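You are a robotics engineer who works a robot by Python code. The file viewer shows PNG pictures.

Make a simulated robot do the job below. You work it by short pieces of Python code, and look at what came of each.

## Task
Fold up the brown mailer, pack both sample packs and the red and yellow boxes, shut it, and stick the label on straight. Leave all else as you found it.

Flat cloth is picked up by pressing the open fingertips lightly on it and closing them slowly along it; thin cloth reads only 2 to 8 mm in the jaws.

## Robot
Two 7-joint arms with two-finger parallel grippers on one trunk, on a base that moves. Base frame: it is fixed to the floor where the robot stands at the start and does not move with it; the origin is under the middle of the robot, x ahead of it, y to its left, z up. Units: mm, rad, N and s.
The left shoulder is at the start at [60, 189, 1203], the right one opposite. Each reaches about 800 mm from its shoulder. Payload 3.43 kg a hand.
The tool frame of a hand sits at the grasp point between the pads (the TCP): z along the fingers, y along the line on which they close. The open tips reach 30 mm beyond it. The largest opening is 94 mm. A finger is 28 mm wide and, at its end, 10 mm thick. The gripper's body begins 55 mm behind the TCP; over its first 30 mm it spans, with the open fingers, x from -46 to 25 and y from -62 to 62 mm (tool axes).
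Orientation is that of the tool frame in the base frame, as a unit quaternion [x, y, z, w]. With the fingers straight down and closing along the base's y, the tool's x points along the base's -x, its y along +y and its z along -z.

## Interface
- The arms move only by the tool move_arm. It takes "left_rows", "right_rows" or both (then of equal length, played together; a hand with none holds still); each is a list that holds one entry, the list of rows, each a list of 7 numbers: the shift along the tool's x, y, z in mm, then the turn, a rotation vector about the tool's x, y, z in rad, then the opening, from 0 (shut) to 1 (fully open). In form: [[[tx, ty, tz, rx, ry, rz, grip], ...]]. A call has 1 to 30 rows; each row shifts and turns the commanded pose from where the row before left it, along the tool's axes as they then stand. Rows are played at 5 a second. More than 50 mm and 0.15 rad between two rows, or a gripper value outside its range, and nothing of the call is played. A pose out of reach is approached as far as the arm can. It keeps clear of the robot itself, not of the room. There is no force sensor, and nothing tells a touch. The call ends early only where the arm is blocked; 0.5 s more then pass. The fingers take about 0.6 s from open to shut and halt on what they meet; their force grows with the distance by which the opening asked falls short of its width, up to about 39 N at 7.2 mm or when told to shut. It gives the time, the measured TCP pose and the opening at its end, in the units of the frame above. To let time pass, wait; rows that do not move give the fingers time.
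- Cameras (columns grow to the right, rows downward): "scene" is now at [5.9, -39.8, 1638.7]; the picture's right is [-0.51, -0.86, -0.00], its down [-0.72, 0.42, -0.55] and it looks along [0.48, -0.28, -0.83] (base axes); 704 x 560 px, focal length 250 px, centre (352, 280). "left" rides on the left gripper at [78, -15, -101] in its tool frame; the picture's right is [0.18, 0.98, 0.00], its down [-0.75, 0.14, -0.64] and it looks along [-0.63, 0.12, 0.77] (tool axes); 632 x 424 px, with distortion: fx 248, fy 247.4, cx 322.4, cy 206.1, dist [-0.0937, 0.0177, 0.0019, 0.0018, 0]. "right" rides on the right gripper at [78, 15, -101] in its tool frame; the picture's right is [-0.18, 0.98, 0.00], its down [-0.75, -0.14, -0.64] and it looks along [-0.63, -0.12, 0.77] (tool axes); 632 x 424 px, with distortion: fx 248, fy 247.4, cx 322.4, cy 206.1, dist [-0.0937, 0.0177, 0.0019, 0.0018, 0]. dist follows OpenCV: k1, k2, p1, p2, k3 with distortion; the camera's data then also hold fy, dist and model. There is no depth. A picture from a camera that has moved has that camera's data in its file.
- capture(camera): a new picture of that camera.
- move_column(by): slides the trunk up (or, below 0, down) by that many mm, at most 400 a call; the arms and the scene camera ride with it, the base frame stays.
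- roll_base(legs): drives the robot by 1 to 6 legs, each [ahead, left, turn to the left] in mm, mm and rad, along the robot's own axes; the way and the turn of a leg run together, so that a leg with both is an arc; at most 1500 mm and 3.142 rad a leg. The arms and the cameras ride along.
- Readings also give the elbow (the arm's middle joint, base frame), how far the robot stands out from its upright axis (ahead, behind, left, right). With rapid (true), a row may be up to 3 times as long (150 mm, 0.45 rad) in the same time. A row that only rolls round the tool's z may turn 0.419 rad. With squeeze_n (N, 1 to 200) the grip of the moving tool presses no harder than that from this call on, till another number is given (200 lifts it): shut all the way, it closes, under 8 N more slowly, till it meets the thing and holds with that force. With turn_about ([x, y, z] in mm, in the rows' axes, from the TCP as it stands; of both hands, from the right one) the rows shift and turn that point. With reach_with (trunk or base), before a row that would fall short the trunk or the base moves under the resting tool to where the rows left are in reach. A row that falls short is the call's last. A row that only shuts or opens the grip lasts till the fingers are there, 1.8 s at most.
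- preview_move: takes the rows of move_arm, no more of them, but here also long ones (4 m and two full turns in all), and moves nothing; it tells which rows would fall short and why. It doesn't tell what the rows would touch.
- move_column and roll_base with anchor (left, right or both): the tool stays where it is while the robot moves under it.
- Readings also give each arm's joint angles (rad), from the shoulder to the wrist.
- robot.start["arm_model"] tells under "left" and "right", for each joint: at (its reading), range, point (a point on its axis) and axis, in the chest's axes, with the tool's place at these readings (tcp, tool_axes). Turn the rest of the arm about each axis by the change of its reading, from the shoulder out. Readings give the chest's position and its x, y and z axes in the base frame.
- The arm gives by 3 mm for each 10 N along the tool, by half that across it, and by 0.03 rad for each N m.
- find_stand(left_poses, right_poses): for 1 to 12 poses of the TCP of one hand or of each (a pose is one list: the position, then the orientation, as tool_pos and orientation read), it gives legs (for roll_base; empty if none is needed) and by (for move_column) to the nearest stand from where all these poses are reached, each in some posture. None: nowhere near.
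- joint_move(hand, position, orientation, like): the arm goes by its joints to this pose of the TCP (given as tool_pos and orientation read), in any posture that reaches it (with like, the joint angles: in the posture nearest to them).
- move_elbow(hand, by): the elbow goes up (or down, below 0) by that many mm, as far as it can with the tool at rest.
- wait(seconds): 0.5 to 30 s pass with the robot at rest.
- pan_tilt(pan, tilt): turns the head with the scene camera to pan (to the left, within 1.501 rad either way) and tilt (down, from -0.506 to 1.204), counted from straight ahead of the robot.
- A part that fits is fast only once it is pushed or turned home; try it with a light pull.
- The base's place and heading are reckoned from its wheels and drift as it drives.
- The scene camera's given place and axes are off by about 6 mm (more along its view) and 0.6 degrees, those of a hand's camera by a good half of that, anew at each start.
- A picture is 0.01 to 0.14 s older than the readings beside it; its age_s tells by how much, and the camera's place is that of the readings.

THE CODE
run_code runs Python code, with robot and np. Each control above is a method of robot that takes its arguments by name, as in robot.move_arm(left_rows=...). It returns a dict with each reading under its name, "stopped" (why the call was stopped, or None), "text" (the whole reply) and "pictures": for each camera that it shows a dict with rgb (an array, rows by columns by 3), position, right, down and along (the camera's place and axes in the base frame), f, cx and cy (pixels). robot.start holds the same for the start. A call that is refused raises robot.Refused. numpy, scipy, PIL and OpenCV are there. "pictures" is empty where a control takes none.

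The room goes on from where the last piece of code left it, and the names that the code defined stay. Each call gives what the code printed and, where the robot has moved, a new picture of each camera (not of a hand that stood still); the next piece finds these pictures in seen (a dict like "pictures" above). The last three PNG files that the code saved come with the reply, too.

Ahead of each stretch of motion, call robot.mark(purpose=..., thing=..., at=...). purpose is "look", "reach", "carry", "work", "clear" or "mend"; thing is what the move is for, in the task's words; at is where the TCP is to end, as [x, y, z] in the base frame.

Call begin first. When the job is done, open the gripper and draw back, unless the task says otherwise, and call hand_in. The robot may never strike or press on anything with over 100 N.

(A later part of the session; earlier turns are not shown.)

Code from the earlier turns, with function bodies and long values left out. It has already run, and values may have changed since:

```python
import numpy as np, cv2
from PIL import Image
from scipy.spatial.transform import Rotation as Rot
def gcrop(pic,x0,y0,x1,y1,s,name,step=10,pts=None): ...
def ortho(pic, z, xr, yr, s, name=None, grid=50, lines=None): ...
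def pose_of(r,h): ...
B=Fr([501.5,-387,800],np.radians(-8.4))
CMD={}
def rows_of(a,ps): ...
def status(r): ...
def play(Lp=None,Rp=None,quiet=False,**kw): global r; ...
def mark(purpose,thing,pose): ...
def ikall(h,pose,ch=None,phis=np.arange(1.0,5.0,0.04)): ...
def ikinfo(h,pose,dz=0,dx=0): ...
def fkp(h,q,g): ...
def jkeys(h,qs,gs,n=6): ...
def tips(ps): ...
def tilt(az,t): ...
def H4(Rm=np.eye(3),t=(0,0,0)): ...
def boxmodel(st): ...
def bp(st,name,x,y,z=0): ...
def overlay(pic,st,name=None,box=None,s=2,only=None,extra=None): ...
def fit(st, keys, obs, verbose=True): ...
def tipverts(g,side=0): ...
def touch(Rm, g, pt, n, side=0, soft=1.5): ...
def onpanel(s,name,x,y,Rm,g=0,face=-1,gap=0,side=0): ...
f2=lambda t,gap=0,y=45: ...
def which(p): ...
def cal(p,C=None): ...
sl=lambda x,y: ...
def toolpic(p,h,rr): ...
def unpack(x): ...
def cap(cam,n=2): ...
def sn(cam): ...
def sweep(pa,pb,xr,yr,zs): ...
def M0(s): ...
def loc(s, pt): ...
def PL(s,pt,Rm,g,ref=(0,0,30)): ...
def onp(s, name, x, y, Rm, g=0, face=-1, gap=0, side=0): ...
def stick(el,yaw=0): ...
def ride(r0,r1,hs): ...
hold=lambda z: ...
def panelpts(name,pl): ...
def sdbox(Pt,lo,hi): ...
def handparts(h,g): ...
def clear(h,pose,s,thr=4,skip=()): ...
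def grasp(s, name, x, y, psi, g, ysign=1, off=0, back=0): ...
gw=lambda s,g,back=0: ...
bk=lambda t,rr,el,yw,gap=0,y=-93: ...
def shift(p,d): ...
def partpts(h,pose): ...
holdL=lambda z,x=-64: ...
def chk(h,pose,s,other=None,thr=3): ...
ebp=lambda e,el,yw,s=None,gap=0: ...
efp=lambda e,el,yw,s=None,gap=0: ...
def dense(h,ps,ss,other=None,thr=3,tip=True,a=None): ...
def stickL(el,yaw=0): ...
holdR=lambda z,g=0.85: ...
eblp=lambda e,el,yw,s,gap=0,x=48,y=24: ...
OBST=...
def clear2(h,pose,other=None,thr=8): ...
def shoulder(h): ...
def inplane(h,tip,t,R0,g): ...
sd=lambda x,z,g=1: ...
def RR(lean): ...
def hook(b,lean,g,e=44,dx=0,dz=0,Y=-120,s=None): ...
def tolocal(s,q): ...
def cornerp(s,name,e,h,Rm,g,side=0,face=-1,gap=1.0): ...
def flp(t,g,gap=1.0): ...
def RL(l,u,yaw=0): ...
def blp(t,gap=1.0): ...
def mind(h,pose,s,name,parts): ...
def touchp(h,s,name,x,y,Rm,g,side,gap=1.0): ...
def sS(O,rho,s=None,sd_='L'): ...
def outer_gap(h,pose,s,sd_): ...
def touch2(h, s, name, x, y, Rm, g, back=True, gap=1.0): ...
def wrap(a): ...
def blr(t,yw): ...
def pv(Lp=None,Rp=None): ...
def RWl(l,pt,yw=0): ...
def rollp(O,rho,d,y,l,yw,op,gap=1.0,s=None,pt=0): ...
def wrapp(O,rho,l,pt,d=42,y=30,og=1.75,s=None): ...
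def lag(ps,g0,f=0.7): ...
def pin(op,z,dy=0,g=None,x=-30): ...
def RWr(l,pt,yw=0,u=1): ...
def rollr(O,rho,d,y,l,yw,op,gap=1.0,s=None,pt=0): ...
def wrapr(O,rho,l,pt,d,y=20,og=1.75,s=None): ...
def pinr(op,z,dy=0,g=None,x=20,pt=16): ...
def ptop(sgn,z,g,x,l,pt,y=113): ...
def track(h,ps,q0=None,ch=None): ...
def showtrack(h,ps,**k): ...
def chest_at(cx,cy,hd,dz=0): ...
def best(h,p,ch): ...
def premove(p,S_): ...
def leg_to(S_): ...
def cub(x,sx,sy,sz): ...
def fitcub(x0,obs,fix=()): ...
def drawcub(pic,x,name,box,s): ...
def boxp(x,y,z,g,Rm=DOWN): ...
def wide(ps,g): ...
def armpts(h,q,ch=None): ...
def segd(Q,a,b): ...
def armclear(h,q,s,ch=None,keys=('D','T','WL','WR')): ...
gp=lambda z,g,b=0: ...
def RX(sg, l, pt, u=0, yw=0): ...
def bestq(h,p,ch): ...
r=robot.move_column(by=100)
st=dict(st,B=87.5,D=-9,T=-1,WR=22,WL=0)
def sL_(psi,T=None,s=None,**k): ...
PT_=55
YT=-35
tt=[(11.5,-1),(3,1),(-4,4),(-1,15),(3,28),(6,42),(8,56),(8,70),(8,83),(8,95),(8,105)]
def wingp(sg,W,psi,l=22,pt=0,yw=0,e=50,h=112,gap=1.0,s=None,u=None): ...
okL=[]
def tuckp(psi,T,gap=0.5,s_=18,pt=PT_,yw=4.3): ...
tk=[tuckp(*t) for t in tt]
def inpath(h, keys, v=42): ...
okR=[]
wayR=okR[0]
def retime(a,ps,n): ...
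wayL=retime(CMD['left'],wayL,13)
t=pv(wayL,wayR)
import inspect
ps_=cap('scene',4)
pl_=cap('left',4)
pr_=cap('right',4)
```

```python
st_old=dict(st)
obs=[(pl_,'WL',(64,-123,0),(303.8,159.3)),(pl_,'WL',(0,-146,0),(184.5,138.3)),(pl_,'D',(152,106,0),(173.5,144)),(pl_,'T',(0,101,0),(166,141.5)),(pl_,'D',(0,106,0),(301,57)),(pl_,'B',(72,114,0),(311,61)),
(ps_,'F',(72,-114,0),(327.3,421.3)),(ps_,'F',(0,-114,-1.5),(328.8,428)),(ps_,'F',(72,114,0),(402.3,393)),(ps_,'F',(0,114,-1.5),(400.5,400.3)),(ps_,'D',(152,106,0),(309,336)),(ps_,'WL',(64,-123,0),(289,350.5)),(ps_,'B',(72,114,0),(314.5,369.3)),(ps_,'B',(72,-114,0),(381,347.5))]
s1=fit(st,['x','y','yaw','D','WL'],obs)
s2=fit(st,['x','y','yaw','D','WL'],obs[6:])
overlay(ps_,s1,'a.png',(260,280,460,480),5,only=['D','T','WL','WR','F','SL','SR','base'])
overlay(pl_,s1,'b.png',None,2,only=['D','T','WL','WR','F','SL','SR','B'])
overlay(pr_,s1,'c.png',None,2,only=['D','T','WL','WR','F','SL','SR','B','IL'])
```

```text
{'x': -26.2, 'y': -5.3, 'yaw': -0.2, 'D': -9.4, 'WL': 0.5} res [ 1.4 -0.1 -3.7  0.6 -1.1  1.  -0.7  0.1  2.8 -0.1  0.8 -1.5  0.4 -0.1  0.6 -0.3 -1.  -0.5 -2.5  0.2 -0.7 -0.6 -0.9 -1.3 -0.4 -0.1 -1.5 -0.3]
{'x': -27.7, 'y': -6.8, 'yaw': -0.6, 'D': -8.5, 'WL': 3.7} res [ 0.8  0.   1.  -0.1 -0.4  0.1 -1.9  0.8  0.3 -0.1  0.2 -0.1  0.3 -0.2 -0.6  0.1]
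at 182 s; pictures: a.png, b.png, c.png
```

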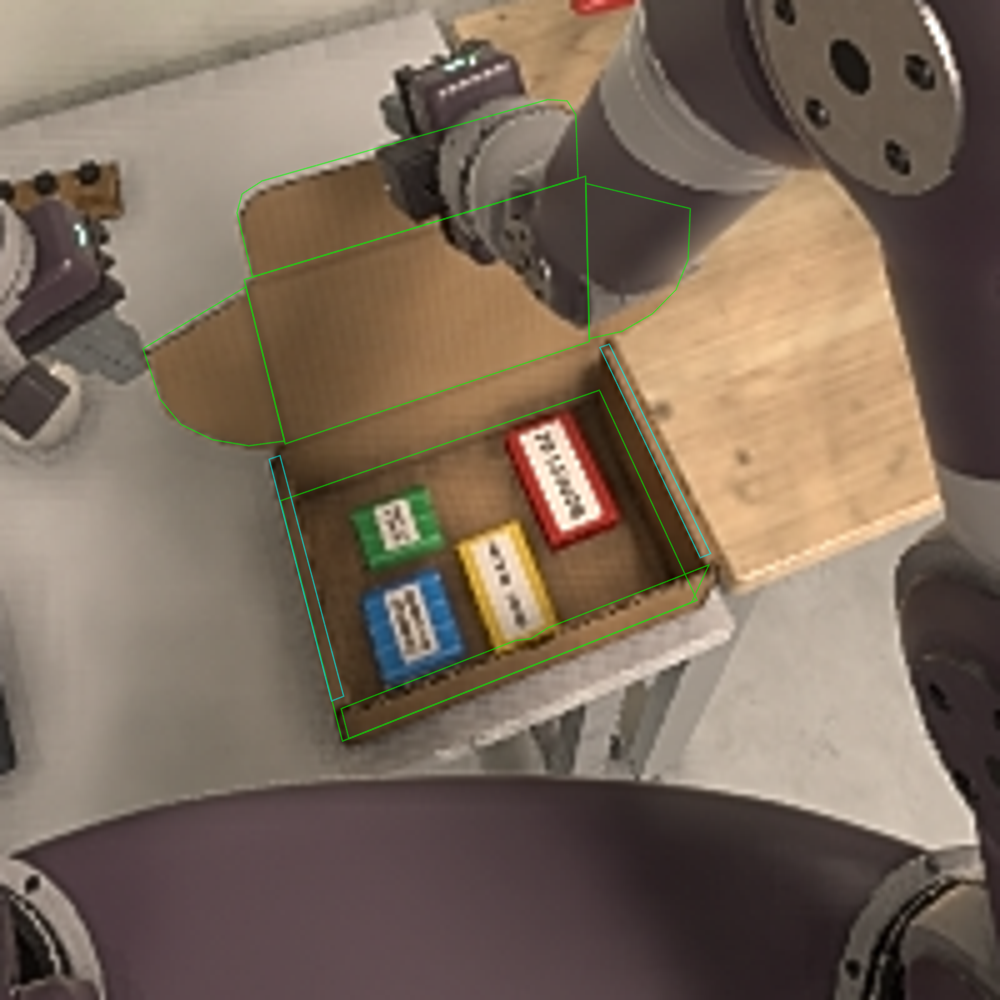

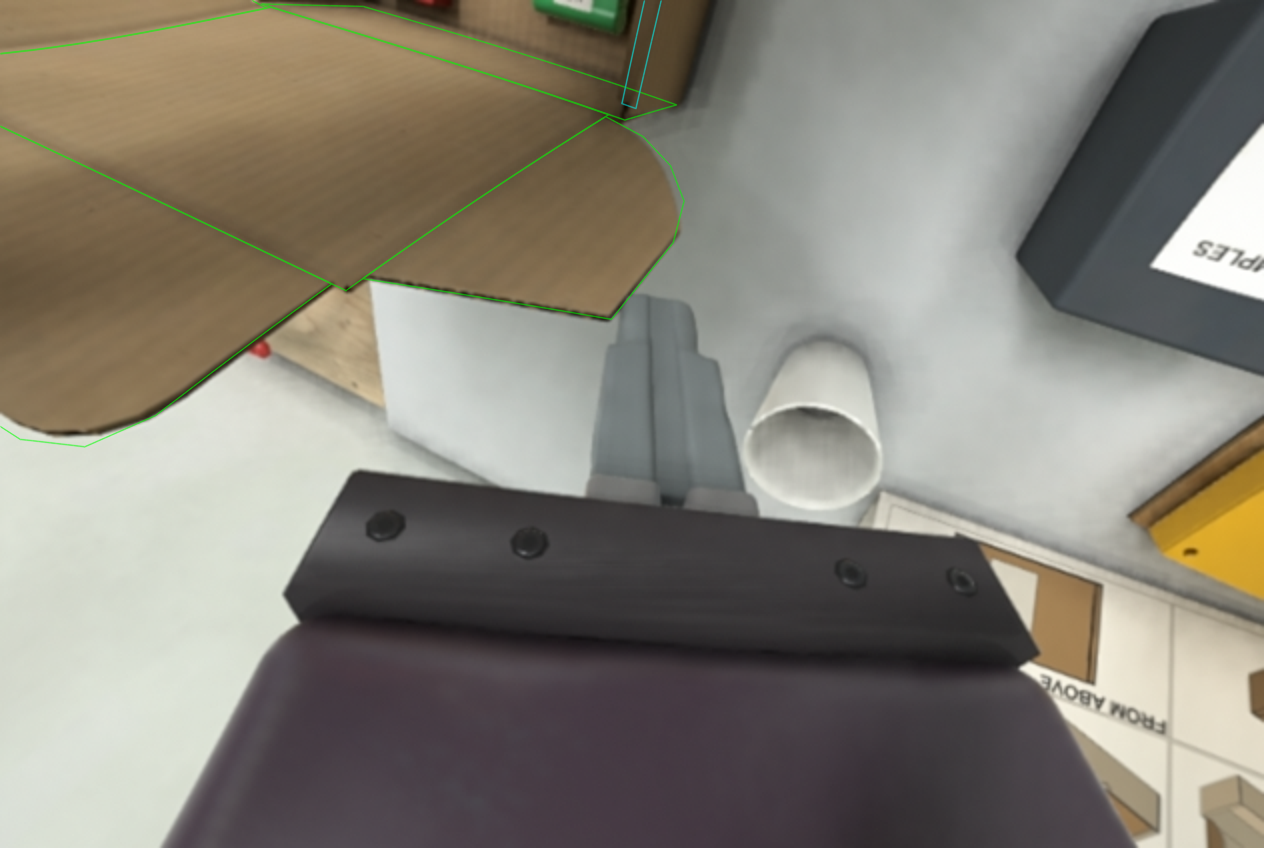

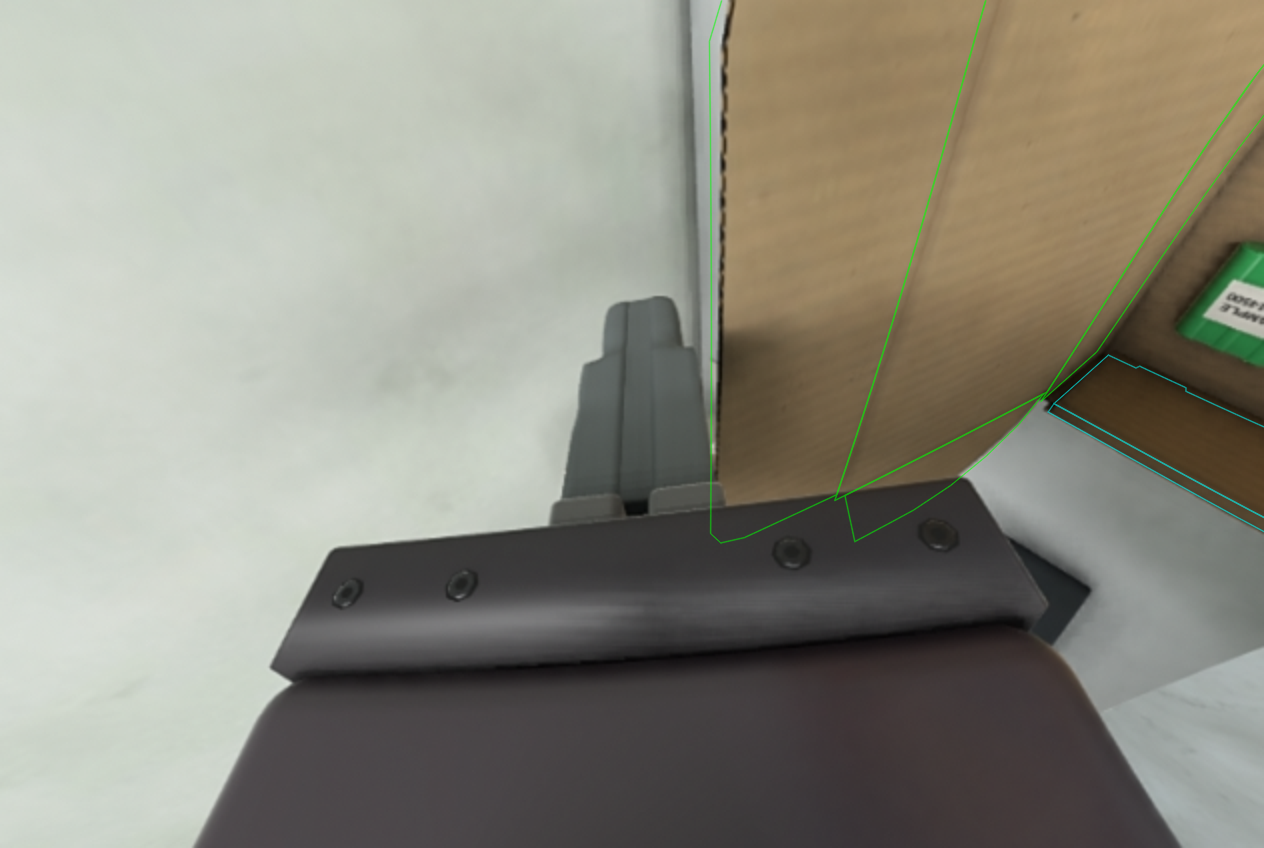

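```python
st=dict(s1,WL=0,x=-26.5,y=-5.6,yaw=-0.2,D=-9.3,T=1)
print(tt,YT,PT_)
for h in('left','right'):
    print(h,clear(h,CMD[h],st,15))
print(bp(st,'T',67,0,0),bp(st,'WL',64,-123,0),bp(st,'WL',64,-78,0))
```

```text
[(11.5, -1), (3, 1), (-4, 4), (-1, 15), (3, 28), (6, 42), (8, 56), (8, 70), (8, 83), (8, 95), (8, 105)] -35 55
left ['WL/tip+ 7', 'WL/tip- 1']
right ['T/tip+ 7', 'T/fin+ 9']
[ 96.8  -6.  288.5] [ 78.9 164.  194.3] [ 69.7 164.1 150.3]
at 182 s; pictures: none, as the robot has not moved
```

```python
YT=-10
Rb=B.R.T@CMD['right'][1];print(np.round(Rb,3), np.degrees(np.arctan2(Rb[1,2],Rb[0,2])))
tt=[(11.8,1),(3,2),(-4,5),(-1,15),(3,28),(6,42),(8,56),(8,70),(8,83),(8,95),(8,105)]
for yw in (4.3,2,0):
    Rp=[tuckp(p,T,yw=yw) for p,T in tt];ss=[sL_(p,T) for p,T in tt]
    print(yw,pv(None,Rp)[:400])
print(np.c_[tips(Rp),[bp(s,'T',67,YT,0) for s in ss]])
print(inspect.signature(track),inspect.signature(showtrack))
```

```text
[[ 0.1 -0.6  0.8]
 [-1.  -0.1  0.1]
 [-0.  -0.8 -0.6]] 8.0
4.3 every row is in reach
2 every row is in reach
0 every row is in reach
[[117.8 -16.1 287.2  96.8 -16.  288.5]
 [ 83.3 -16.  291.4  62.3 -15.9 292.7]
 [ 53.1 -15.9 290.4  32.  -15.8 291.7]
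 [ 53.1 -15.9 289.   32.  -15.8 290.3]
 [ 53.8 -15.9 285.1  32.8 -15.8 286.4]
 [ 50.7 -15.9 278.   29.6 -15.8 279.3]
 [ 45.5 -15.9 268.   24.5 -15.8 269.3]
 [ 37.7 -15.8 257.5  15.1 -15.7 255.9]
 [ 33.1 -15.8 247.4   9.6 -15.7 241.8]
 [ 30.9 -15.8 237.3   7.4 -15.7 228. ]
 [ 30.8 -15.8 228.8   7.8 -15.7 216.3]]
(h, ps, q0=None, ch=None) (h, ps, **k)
at 182 s; pictures: scene
```

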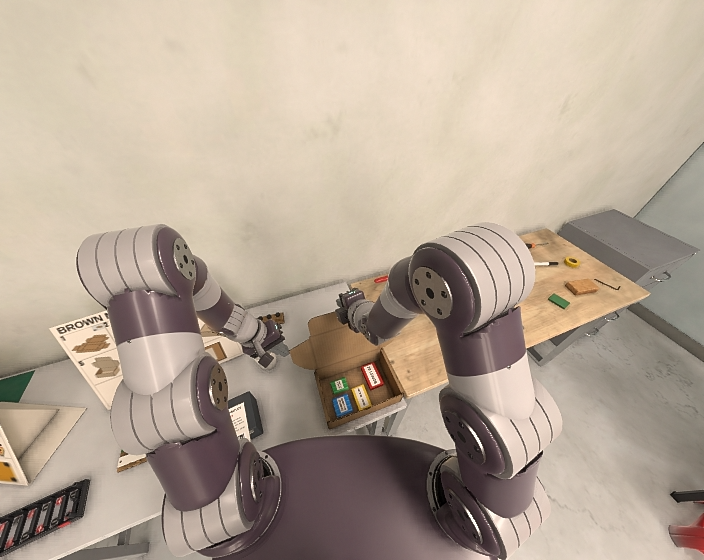

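```python
Rp=[tuckp(p,T,yw=4.3,s_=21) for p,T in tt];ss=[sL_(p,T) for p,T in tt]
a=CMD['left'];BX=B.R[:,0];BY=B.R[:,1];BZ=B.R[:,2]
w0=wingp(1,0,8,gap=12)
print(tips([a,w0]))
l1=(a[0]+BX*6+BY*2,a[1],0)
Lp=[l1,(l1[0]*0.5+w0[0]*0.5+BX*3+BY*3,w0[1],0),w0,w0,w0]
dense('left',Lp,ss[:5],Rp[:5],thr=4)
dense('right',Rp[:5],ss[:5],Lp,thr=4,tip=False)
print(tips(Lp));print(pv(Lp,Rp[:5]))
for h,ps in(('left',Lp),('right',Rp)):
    print(np.round([np.linalg.norm(x[:3]) for x in rows_of(CMD[h],ps)],1))
```

```text
[[ 90.8 172.5 179.7]
 [ 94.  152.1 182.1]]
 row 0 {'WL/tip-': 3.0}
[[ 96.8 174.5 179.7]
 [ 98.  166.3 180.9]
 [ 94.  152.1 182.1]
 [ 94.  152.1 182.1]
 [ 94.  152.1 182.1]]
every row is in reach
[ 6.3  8.5 14.8  0.   0. ]
[ 8.1 34.8 30.2  1.4  3.9  7.8 11.3 12.4 10.6  9.8  8. ]
at 182 s; pictures: scene
```

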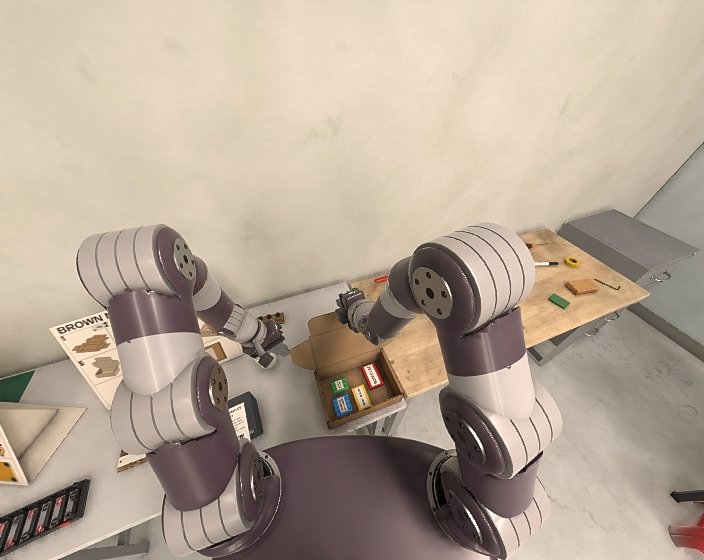

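```python
t1=[(11.8,1),(7,1.5),(1,2.5),(-4,5),(-1,15),(3,28),(6,42)]
Rp=[tuckp(p,T,yw=4.3,s_=21) for p,T in t1]
Lp=[l1,l1,(l1[0]*0.5+w0[0]*0.5+BX*3+BY*3,w0[1],0),w0]
mark('work','tuck flap of the mailer',Rp[-1])
play(Lp,Rp)
ps_=cap('scene',3);pl_=cap('left',3);pr_=cap('right',3)
s=sL_(6,42)
overlay(ps_,s,'a.png',(260,280,460,480),5,only=['D','T','WL','WR','F','SL','SR'])
overlay(pl_,s,'b.png',None,2,only=['D','T','WL','WR','F','SL','SR','B'])
overlay(pr_,s,'c.png',None,2,only=['D','T','WL','WR','F','SL','SR','B','IL'])
```

```text
left tip [ 90.5 152.1 180.2] err [-3.4 -0.2 -1.8] rot [0.4 0.1 0.1] w 0.0 q [0.227, 0.538, 0.033, 2.251, -2.166, -0.459, 2.347]
right tip [ 49.9 -12.2 283.9] err [-3.4  1.8  7.2] rot [ 0.3 -0.9  0. ] w 0.0 q [-0.588, 0.291, 0.124, 2.587, 0.18, -0.84, -1.593]
t 183.6 chest z 1193.7 stopped None
at 184 s; pictures: scene, right, left, a.png, b.png, c.png
```

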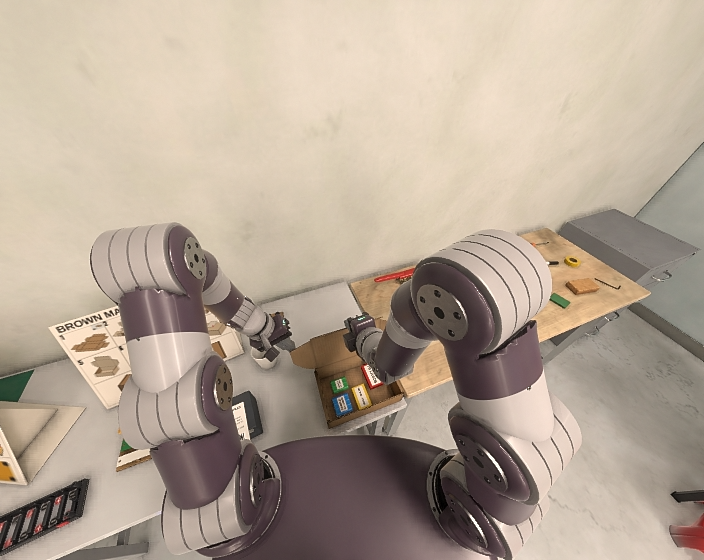

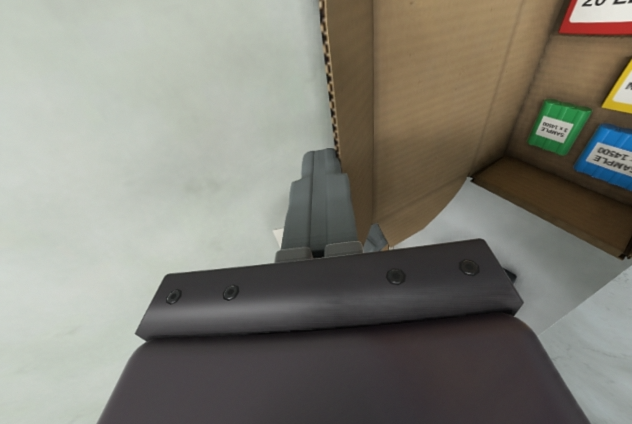

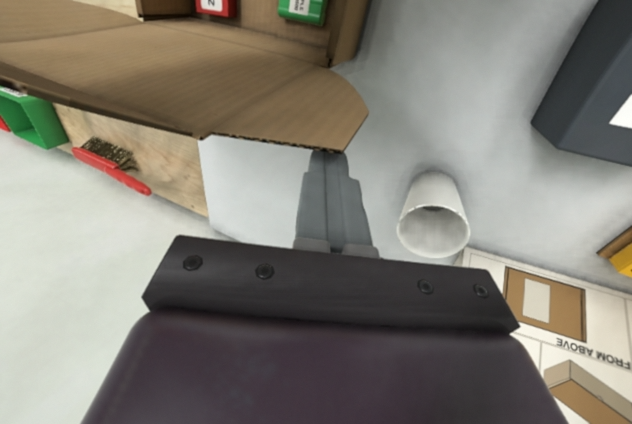

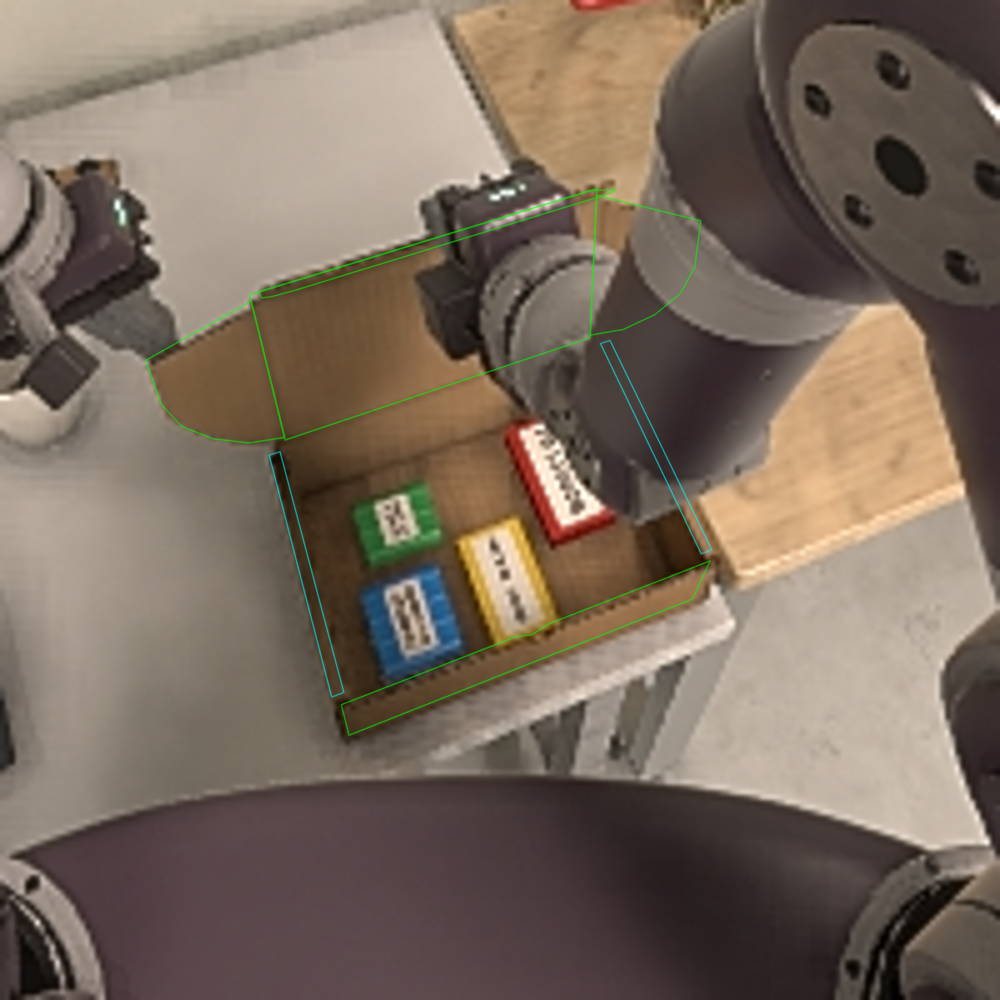

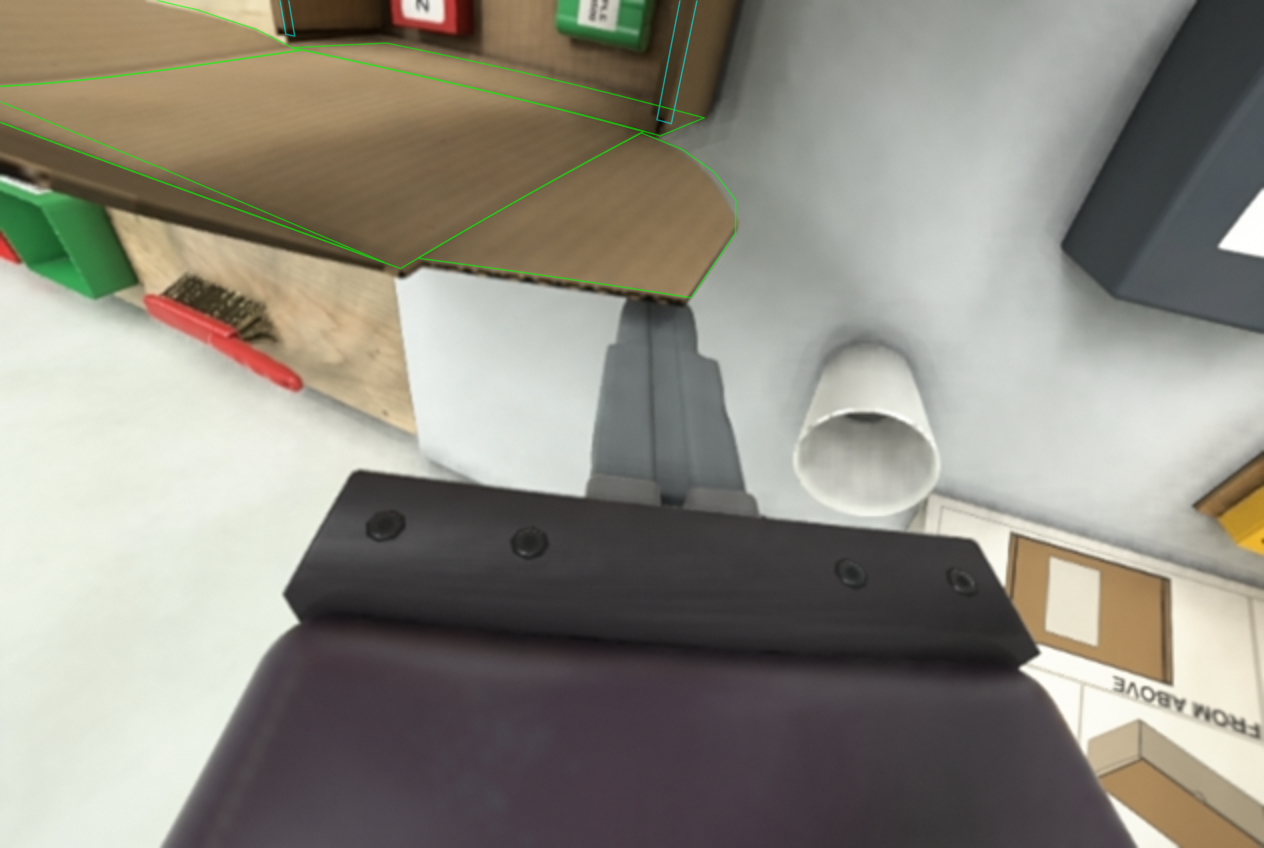

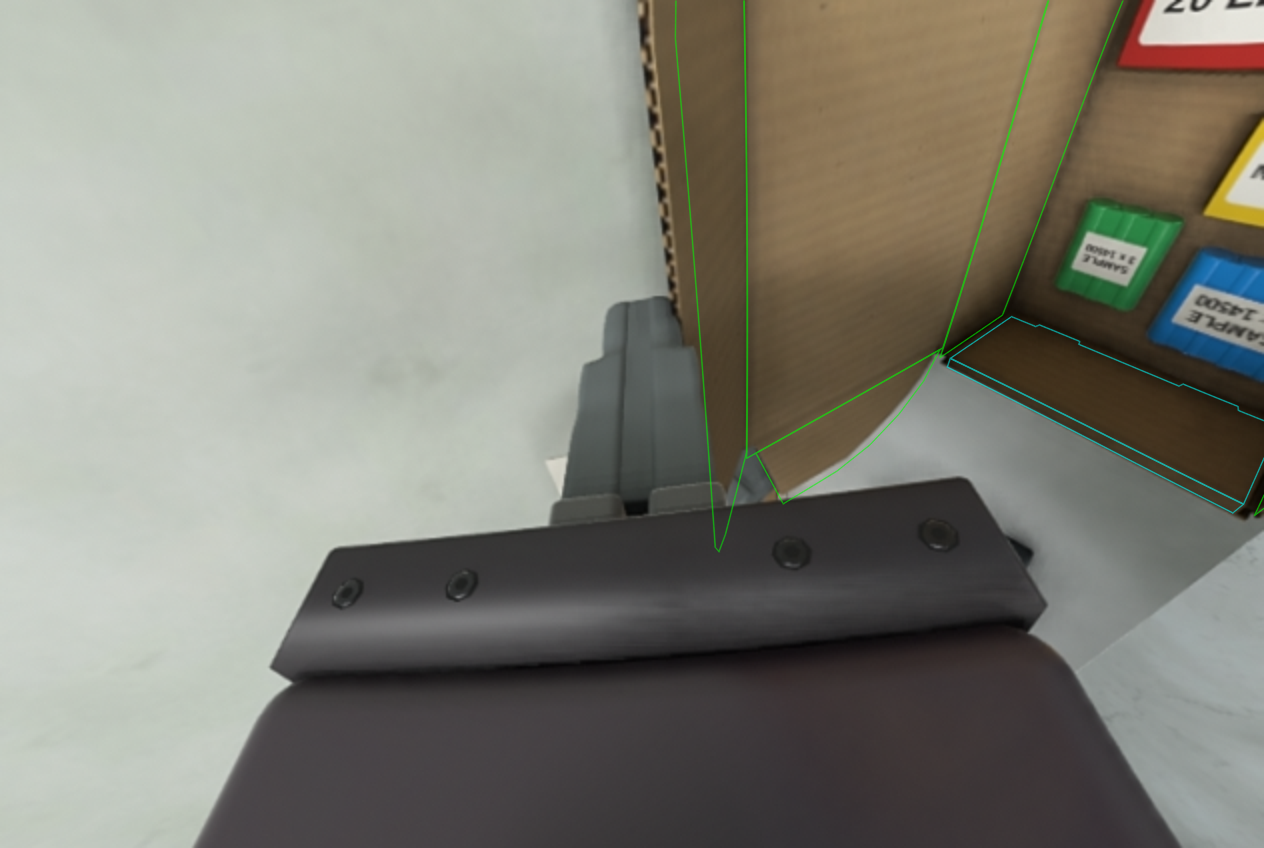

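```python
print(r['text'][:1500])
c=robot.capture(camera='right');print(c['text'][:1500]);print(c.keys())
print([(j['range']) for j in robot.start['arm_model']['right']['joints']] if 'joints' in robot.start['arm_model']['right'] else robot.start['arm_model']['right'])
```

```text
time: 183.6
left_tool_pos: [615.0, -238.8, 1008.1]
left_orientation: [0.073, 0.98, -0.187, -0.015]
left_width: 0.0
left_joint angles: [0.227, 0.538, 0.033, 2.251, -2.166, -0.459, 2.347]
left_elbow: [512.6, -134.7, 1445.4]
right_tool_pos: [524.3, -404.6, 1100.7]
right_orientation: [-0.6, 0.648, -0.342, 0.32]
right_width: 0.0
right_joint angles: [-0.588, 0.291, 0.124, 2.587, 0.18, -0.84, -1.593]
right_elbow: [284.1, -399.8, 1478.5]
left joints allow a turn about the tool's z of: [5.76, -0.698]
right joints allow a turn about the tool's z of: [4.712, -1.396]
trunk travel left (down, up): [-770.0, 220.0]
robot x, y, heading: [181.4, -219.7, -0.499]
stands out: [432.0, 247.0, 317.0, 279.0]
chest position: [180.6, -217.2, 1193.7]
chest axes: [[0.8783, -0.4781, 0.0001], [0.4781, 0.8783, -0.0006], [0.0002, 0.0006, 1.0]]
head pan, tilt: [-0.002, 0.799]
taken
dict_keys(['stopped', 'text', 'taken', 'pictures'])
{'at': [0.75294, 0.09809, 0.87755, 1.88094, -0.00052, 0.28466, -0.75241], 'range': [[-2.25147, 2.25147], [-0.31416, 2.70526], [-0.45379, 1.65806], [0.03491, 2.56563], [-2.86234, 2.86234], [-2.00713, 0.95993], [-3.00197, 3.00197]], 'point': [[58.6, -187.3, -99.3], [58.5, -187.2, 0.7], [69.7, -197.6, 158.8], [179.7, -300.7, 219.3], [221.8, -340.2, 146.1], [259.8, -375.8, -30.3], [259.9, -375.9, -100.3]], 'axis': [[0.0012, -0.0014, -1.0], [0.6838, 0.7296, -0.0002], [0.6838, 0.7296, -0.0002], [0.6838, 0.7296, -0.0002], [0.2064, -0.1937, -0.9591], [0.6834, 0.73, -0.0003], [0.0014, -0.0018, -1.0]], 'slides':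 [False, False, False, False, False, False, False], 'tcp': [260.1, -376.2, -235.3], 'tool_axes': [[-1.0, 0.0, -0.0014], [0.0, 1.0, -0.0018], [0.0014, -0.0018, -1.0]]}
at 184 s; pictures: none, as the robot has not moved
```

```python
for T_,psi_ in((33,6),(30,5.5)):
    pass
overlay(pr_,sL_(6,33),'a.png',(260,0,440,280),4,only=['D','T','WL'])
overlay(pl_,sL_(6,33),'b.png',(0,40,380,200),3.3,only=['D','T','WL'])
p,Rm=pose_of(r,'right');print(Rm.T@(B.w(bp(sL_(6,33),'T',67,-10,0))-p))
print(OBST)
```

```text
[ 2.8  5.7 19.9]
{'disp': (array([[ 1. , -0.1,  0. ],
       [ 0.1,  1. ,  0. ],
       [ 0. ,  0. ,  1. ]]), array([ -1, 363,   0]), (-54, -59, 0), (54, 59, 74)), 'label': (array([[ 1. , -0.1,  0. ],
       [ 0.1,  1. ,  0. ],
       [ 0. ,  0. ,  1. ]]), array([-30, 358,   0]), (-60, -39, 70), (60, 39, 82)), 'mug': (array([[1., 0., 0.],
       [0., 1., 0.],
       [0., 0., 1.]]), array([174, 256,   0]), (-38, -38, 0), (38, 38, 94)), 'board': (array([[ 0.9, -0.1,  0.5],
       [ 0.1,  1. ,  0.1],
       [-0.5,  0. ,  0.9]]), array([243., 338.,   0.]), (-5, -5, 0), (8, 425, np.float64(294.9117417342223))), 'boardfoot': (array([[1., 0., 0.],
       [0., 1., 0.],
       [0., 0., 1.]]), array([340., 345.,   0.]), (-95, -10, 0), (95, 300, 40)), 'knobs': (array([[1., 0., 0.],
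       [0., 1., 0.],
       [0., 0., 1.]]), array([352., 248.,   0.]), (-35, -72, 0), (35, 72, 48)), 'wall': (array([[1., 0., 0.],
       [0., 1., 0.],
       [0., 0., 1.]]), array([450.,   0.,   0.]), (0, -900, -100), (100, 900, 900))}
at 184 s; pictures: a.png, b.png
```

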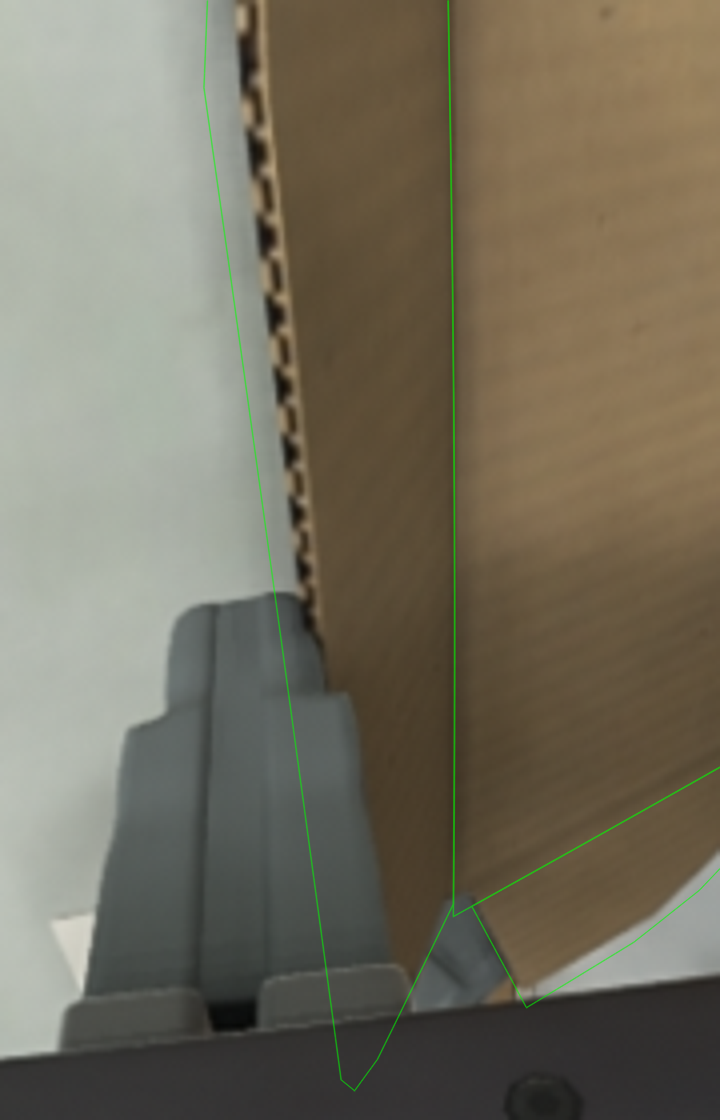

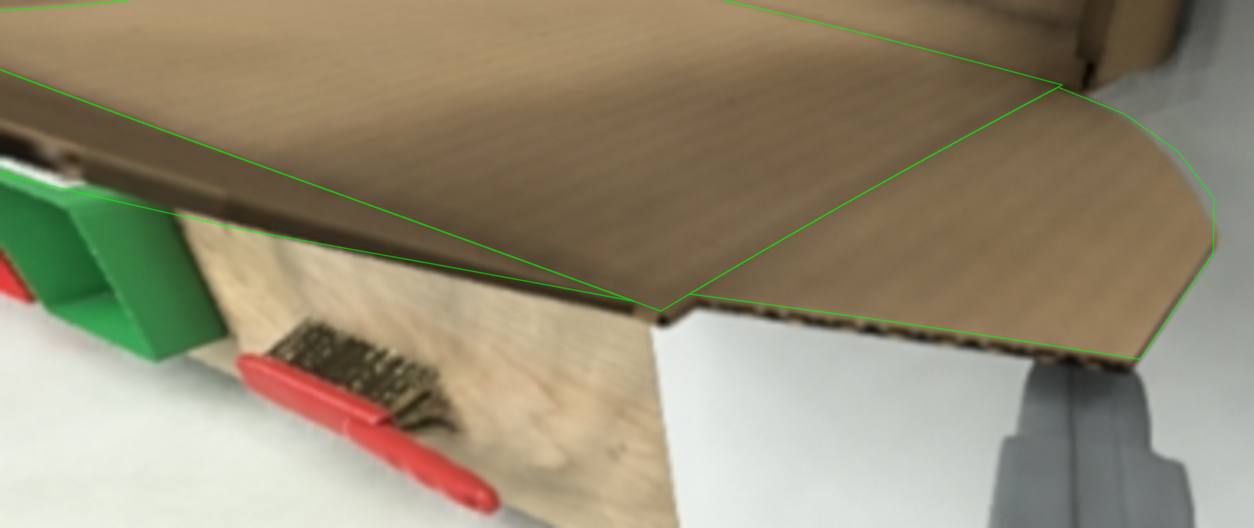

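```python
T2=[(7,48),(8,60),(8,75),(8,90),(8,105)]
RT=[tuckp(p,T,yw=4.3,s_=18) for p,T in T2]
def wseq(sg,W0):
    o=[]
    for W,psi in((W0,8),(45,6),(70,3),(96,0),(96,-20),(96,-40),(96,-57)):
        o.append(wingp(sg,W,psi,yw=14*min(1,W/45)))
    return o
LW=wseq(1,0);RW=wseq(-1,22)
print(tips(LW));print(tips(RW))
def front(pt,z,g=0.75,X=-95): return PL(st,(X,-10,z),RX(-1,0,pt),g,(0,g*47,30))
RC=[front(15,130,X=-85),front(15,90,X=-72),front(5,80,X=-60)]
LB=[PL(st,(92,y,60),RX(1,l,0,u),0) for y,l,u in((60,15,1),(20,10,1))]
def ev(S_):
    ch=chest_at(*S_);s=''
    for nm,h,ps in(('T','right',RT),('LW','left',LW),('RW','right',RW),('C','right',RC),('LB','left',LB)):
        mm=[];j6=[]
        for p in ps:
            o=[x for x in ikall(h,p,ch) if x[1][5]<=0]
            if o: m_,q=max(o,key=lambda x:x[0]);mm.append(m_);j6.append(q[5])
            else: mm.append(-1);j6.append(0)
        s+=' | %s %.2f j6 %.2f'%(nm,min(mm),max(j6))
    print(S_,s)
for S_ in[(-341,119,-20.2,0),(-341,119,-20.2,100),(-341,119,-20.2,170),(-341,119,-20.2,-100),(-400,119,-20.2,0),(-400,60,-10,0),(-400,60,-10,60),(-400,0,0,0),(-430,0,0,0),(-430,0,0,60),(-400,0,0,60),(-380,60,-10,60),(-380,60,-10,-60)]:
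    ev(S_)
```

```text
[[ 83.1 152.1 183.6]
 [ 40.8 147.6 185.7]
 [ 22.2 130.  185. ]
 [ 11.9 107.8 182.7]
 [-23.3 107.9 158.9]
 [-48.2 108.  124.4]
 [-59.  108.1  89.8]]
[[  59.1 -170.3  183. ]
 [  36.7 -160.9  184.7]
 [  18.2 -143.2  184.1]
 [   5.4 -120.6  181.8]
 [ -29.7 -120.5  157.9]
 [ -54.3 -120.5  123.4]
 [ -64.7 -120.6   88.9]]
(-341, 119, -20.2, 0)  | T 0.26 j6 -0.70 | LW 0.30 j6 -0.31 | RW 0.22 j6 -0.43 | C 0.37 j6 -0.03 | LB 0.12 j6 -0.23
(-341, 119, -20.2, 100)  | T 0.52 j6 -1.02 | LW 0.56 j6 -0.38 | RW 0.33 j6 -0.38 | C 0.65 j6 -0.14 | LB 0.80 j6 -0.14
(-341, 119, -20.2, 170)  | T 0.67 j6 -1.18 | LW 0.69 j6 -0.38 | RW 0.40 j6 -0.38 | C 0.74 j6 -0.22 | LB 0.81 j6 -0.14
(-341, 119, -20.2, -100)  | T 0.10 j6 -0.36 | LW -1.00 j6 0.00 | RW 0.13 j6 -0.59 | C -1.00 j6 0.00 | LB 0.12 j6 -0.31
(-400, 119, -20.2, 0)  | T 0.44 j6 -0.62 | LW 0.42 j6 -0.32 | RW 0.18 j6 -0.46 | C -1.00 j6 0.00 | LB 0.08 j6 -0.28
(-400, 60, -10, 0)  | T 0.37 j6 -0.68 | LW 0.38 j6 -0.35 | RW 0.26 j6 -0.41 | C 0.21 j6 -0.07 | LB 0.04 j6 -0.33
(-400, 60, -10, 60)  | T 0.52 j6 -0.83 | LW 0.49 j6 -0.36 | RW 0.33 j6 -0.38 | C 0.65 j6 -0.04 | LB 0.04 j6 -0.29
(-400, 0, 0, 0)  | T 0.37 j6 -0.72 | LW 0.29 j6 -0.37 | RW 0.37 j6 -0.38 | C 0.26 j6 -0.08 | LB -1.00 j6 0.00
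(-430, 0, 0, 0)  | T 0.43 j6 -0.68 | LW 0.24 j6 -0.38 | RW 0.32 j6 -0.38 | C 0.01 j6 -0.15 | LB -1.00 j6 0.00
(-430, 0, 0, 60)  | T 0.56 j6 -0.81 | LW 0.30 j6 -0.37 | RW 0.40 j6 -0.38 | C 0.30 j6 -0.08 | LB -1.00 j6 0.00
(-400, 0, 0, 60)  | T 0.52 j6 -0.85 | LW 0.37 j6 -0.37 | RW 0.48 j6 -0.38 | C 0.65 j6 -0.05 | LB 0.05 j6 -0.33
(-380, 60, -10, 60)  | T 0.48 j6 -0.87 | LW 0.58 j6 -0.35 | RW 0.36 j6 -0.38 | C 0.61 j6 -0.04 | LB 0.09 j6 -0.24
(-380, 60, -10, -60)  | T 0.22 j6 -0.52 | LW 0.20 j6 -0.35 | RW 0.21 j6 -0.44 | C -1.00 j6 0.00 | LB 0.04 j6 -0.38
at 184 s; pictures: none, as the robot has not moved
```

```python
mark('work','tuck flap of the mailer',CMD['right'])
r=robot.move_column(by=130,anchor='both');status(r)
ps_=cap('scene',3);pl_=cap('left',3);pr_=cap('right',3)
s=sL_(6,38)
overlay(ps_,s,'a.png',(260,300,460,500),5,only=['D','T','WL','WR','F','SL','SR'])
overlay(pl_,s,'b.png',None,2,only=['D','T','WL','WR','F','SL','SR','B'])
overlay(pr_,s,'c.png',None,2,only=['D','T','WL','WR','F','SL','SR','B','IL'])
```

```text
left tip [ 92.8 152.2 179.7] err [-1.2 -0.1 -2.3] rot [0.4 0.1 0.1] w 0.0 q [0.229, 0.778, 0.127, 2.157, -1.649, -0.377, 1.784]
right tip [ 52.9 -12.4 277.4] err [-0.3  1.7  0.9] rot [ 0.  -0.4 -0. ] w 0.0 q [-0.592, 0.674, 0.182, 2.512, 0.148, -1.19, -1.531]
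t 187.7 chest z 1281.8 stopped None
at 188 s; pictures: scene, a.png, b.png, c.png
```

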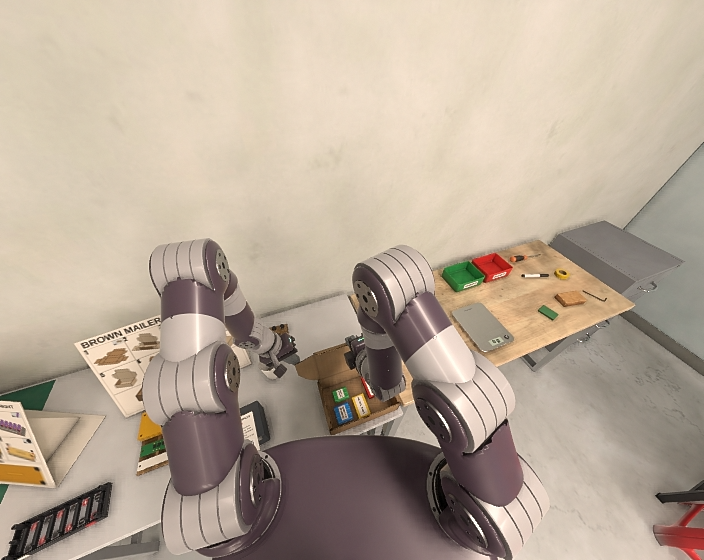

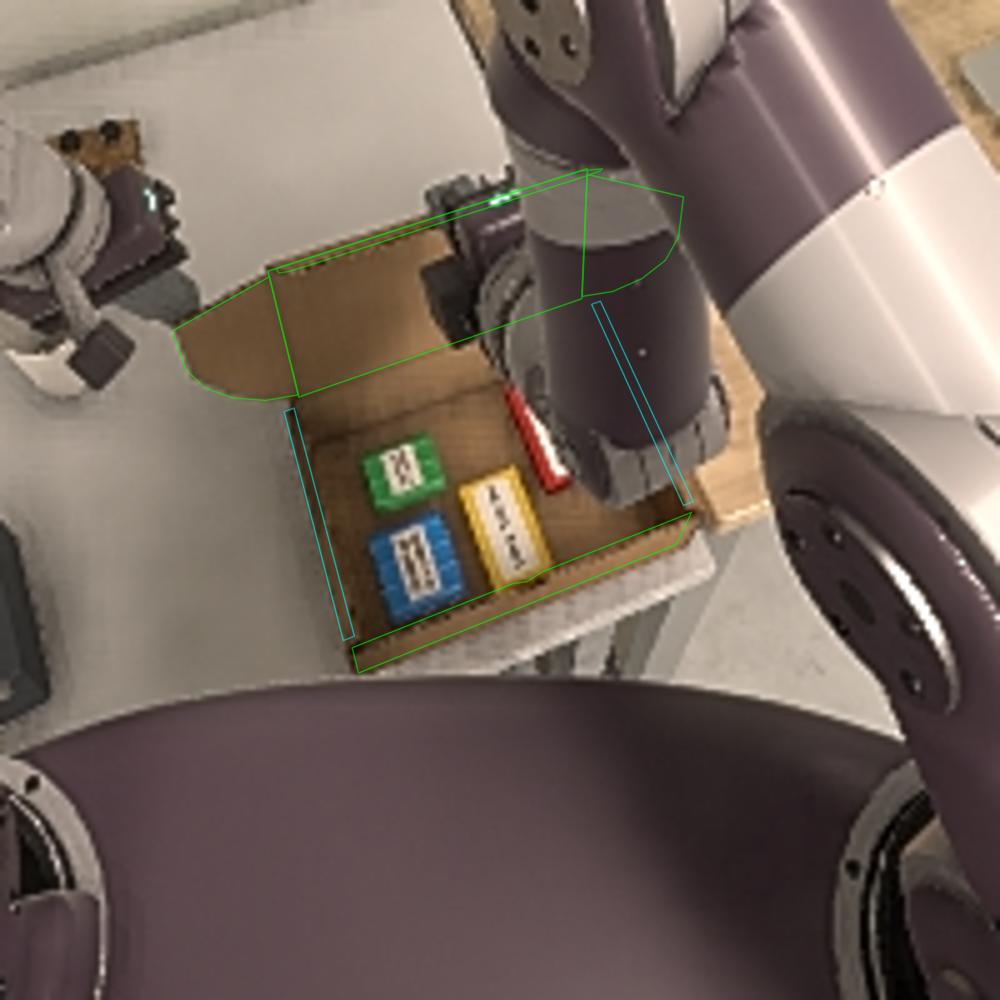

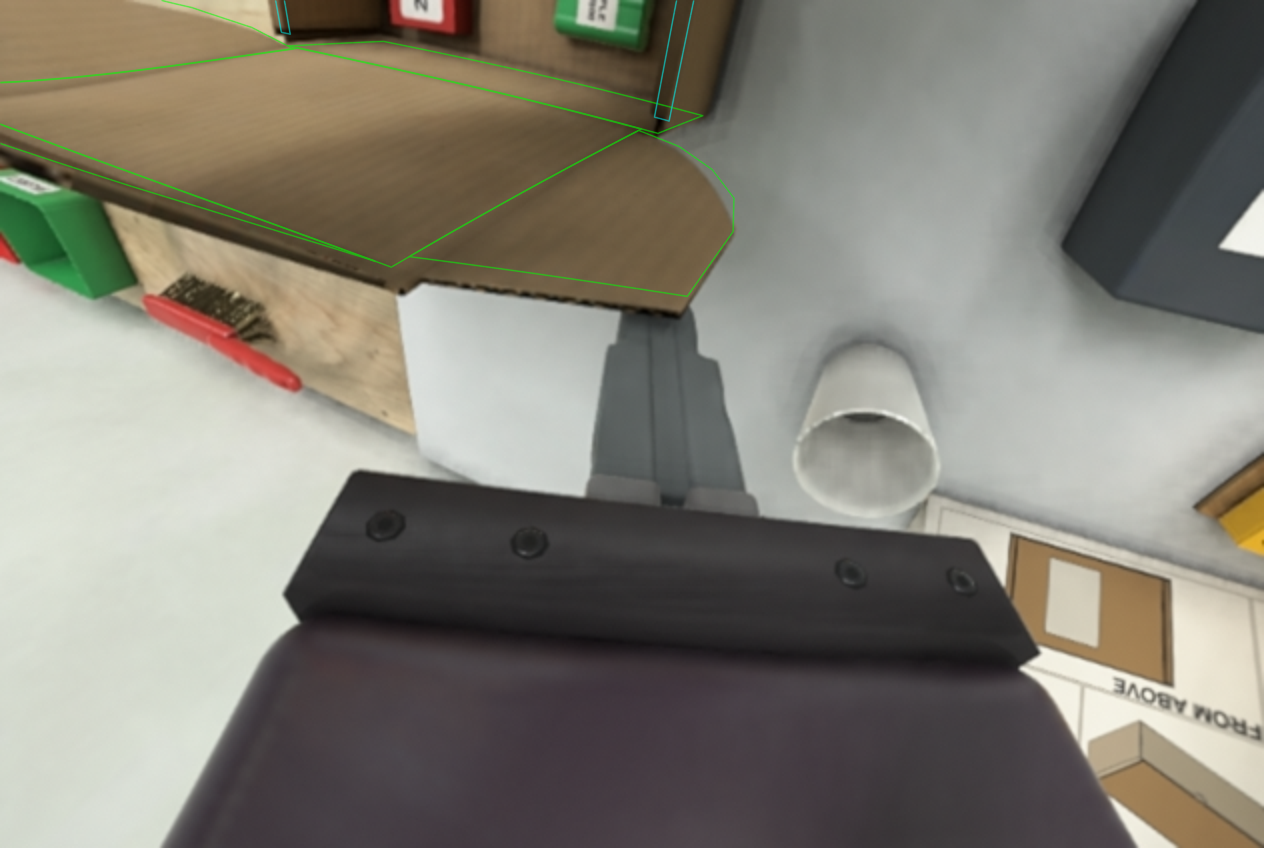

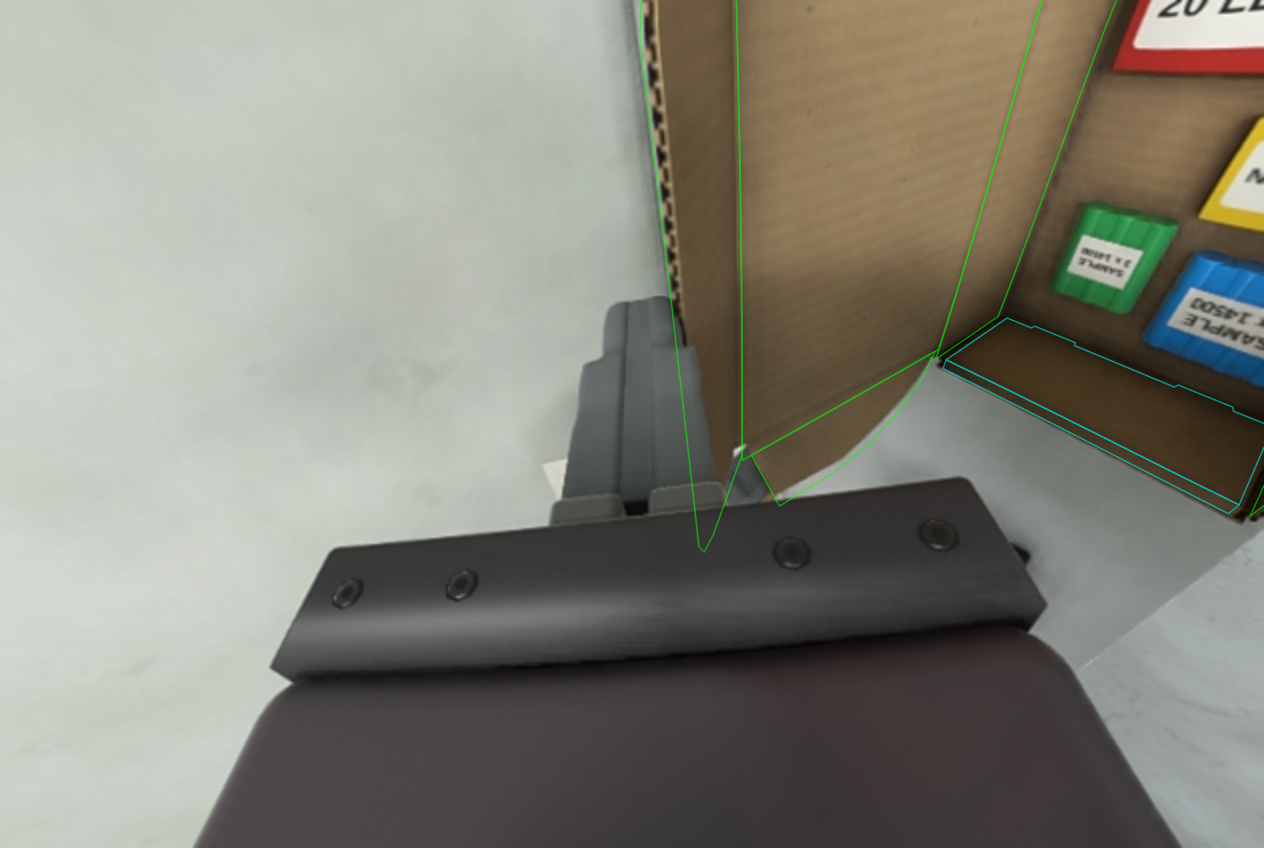

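```python
T2=[(8,58),(8,72),(8,85),(8,96),(8,105)]
Rp=[tuckp(p,T,yw=4.3,s_=18) for p,T in T2]
Ws=[0,0,0,6,20,35,49,60];gs=[12,8,3,1,1,1,1,1]
Lp=[wingp(1,W,8,yw=14*min(1,W/45),gap=g) for W,g in zip(Ws,gs)]
ss=[sL_(8,T2[min(i,4)][1],WL=W) for i,W in enumerate(Ws)]
dense('left',Lp,ss,Rp,thr=4,tip=False);dense('right',Rp,ss[:5],Lp,thr=4,tip=False)
print(tips(Lp));print(tips(Rp));print(pv(Lp,Rp))
showtrack('right',Rp);showtrack('left',Lp)
for h,ps in(('left',Lp),('right',Rp)):
    print(np.round([np.linalg.norm(x[:3]) for x in rows_of(CMD[h],ps)],1),np.round([np.linalg.norm(x[3:6]) for x in rows_of(CMD[h],ps)],2))
```

```text
[[ 94.  152.1 182.1]
 [ 90.  152.1 182.6]
 [ 85.1 152.1 183.3]
 [ 77.9 154.8 183.4]
 [ 65.1 156.2 184. ]
 [ 52.3 152.2 185.4]
 [ 42.3 145.1 186.7]
 [ 36.4 137.7 187.5]]
[[ 44.  -14.3 266.2]
 [ 37.  -15.4 256.3]
 [ 32.6 -15.4 245.9]
 [ 30.8 -15.4 236.5]
 [ 30.8 -15.4 228.9]]
every row is in reach
[ 44. -14. 266.] 0.00 [-0.58  0.57  0.43  2.38  0.14 -1.2  -1.53]
[ 37. -15. 256.] 0.00 [-0.58  0.53  0.57  2.3   0.14 -1.22 -1.53]
[ 33. -15. 246.] 0.00 [-0.59  0.52  0.66  2.25  0.14 -1.24 -1.52]
[ 31. -15. 237.] 0.00 [-0.59  0.49  0.75  2.18  0.15 -1.24 -1.52]
[ 31. -15. 229.] 0.00 [-0.59  0.49  0.81  2.13  0.15 -1.24 -1.52]
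[ 94. 152. 182.] 0.00 [ 0.23  0.74  0.19  2.11 -1.7  -0.38  1.84]
[ 90. 152. 183.] 0.00 [ 0.23  0.69  0.27  2.08 -1.7  -0.38  1.84]
[ 85. 152. 183.] 0.00 [ 0.23  0.64  0.35  2.05 -1.7  -0.38  1.84]
[ 78. 155. 183.] 0.00 [ 0.23  0.59  0.42  2.05 -1.62 -0.38  1.79]
[ 65. 156. 184.] 0.00 [ 0.23  0.47  0.6   2.01 -1.49 -0.37  1.73]
[ 52. 152. 185.] 0.00 [ 0.2   0.37  0.73  2.01 -1.33 -0.37  1.68]
[ 42. 145. 187.] 0.00 [ 0.15  0.28  0.84  1.98 -1.23 -0.37  1.67]
[ 36. 138. 188.] 0.00 [ 0.12  0.25  0.87  1.98 -1.19 -0.37  1.67]
[ 0.   4.   5.   8.  13.7 14.3 12.9  9.6] [0.  0.  0.  0.  0.1 0.1 0.1 0. ]
[13.6 12.2 11.3  9.6  7.6] [0. 0. 0. 0. 0.]
at 188 s; pictures: scene
```

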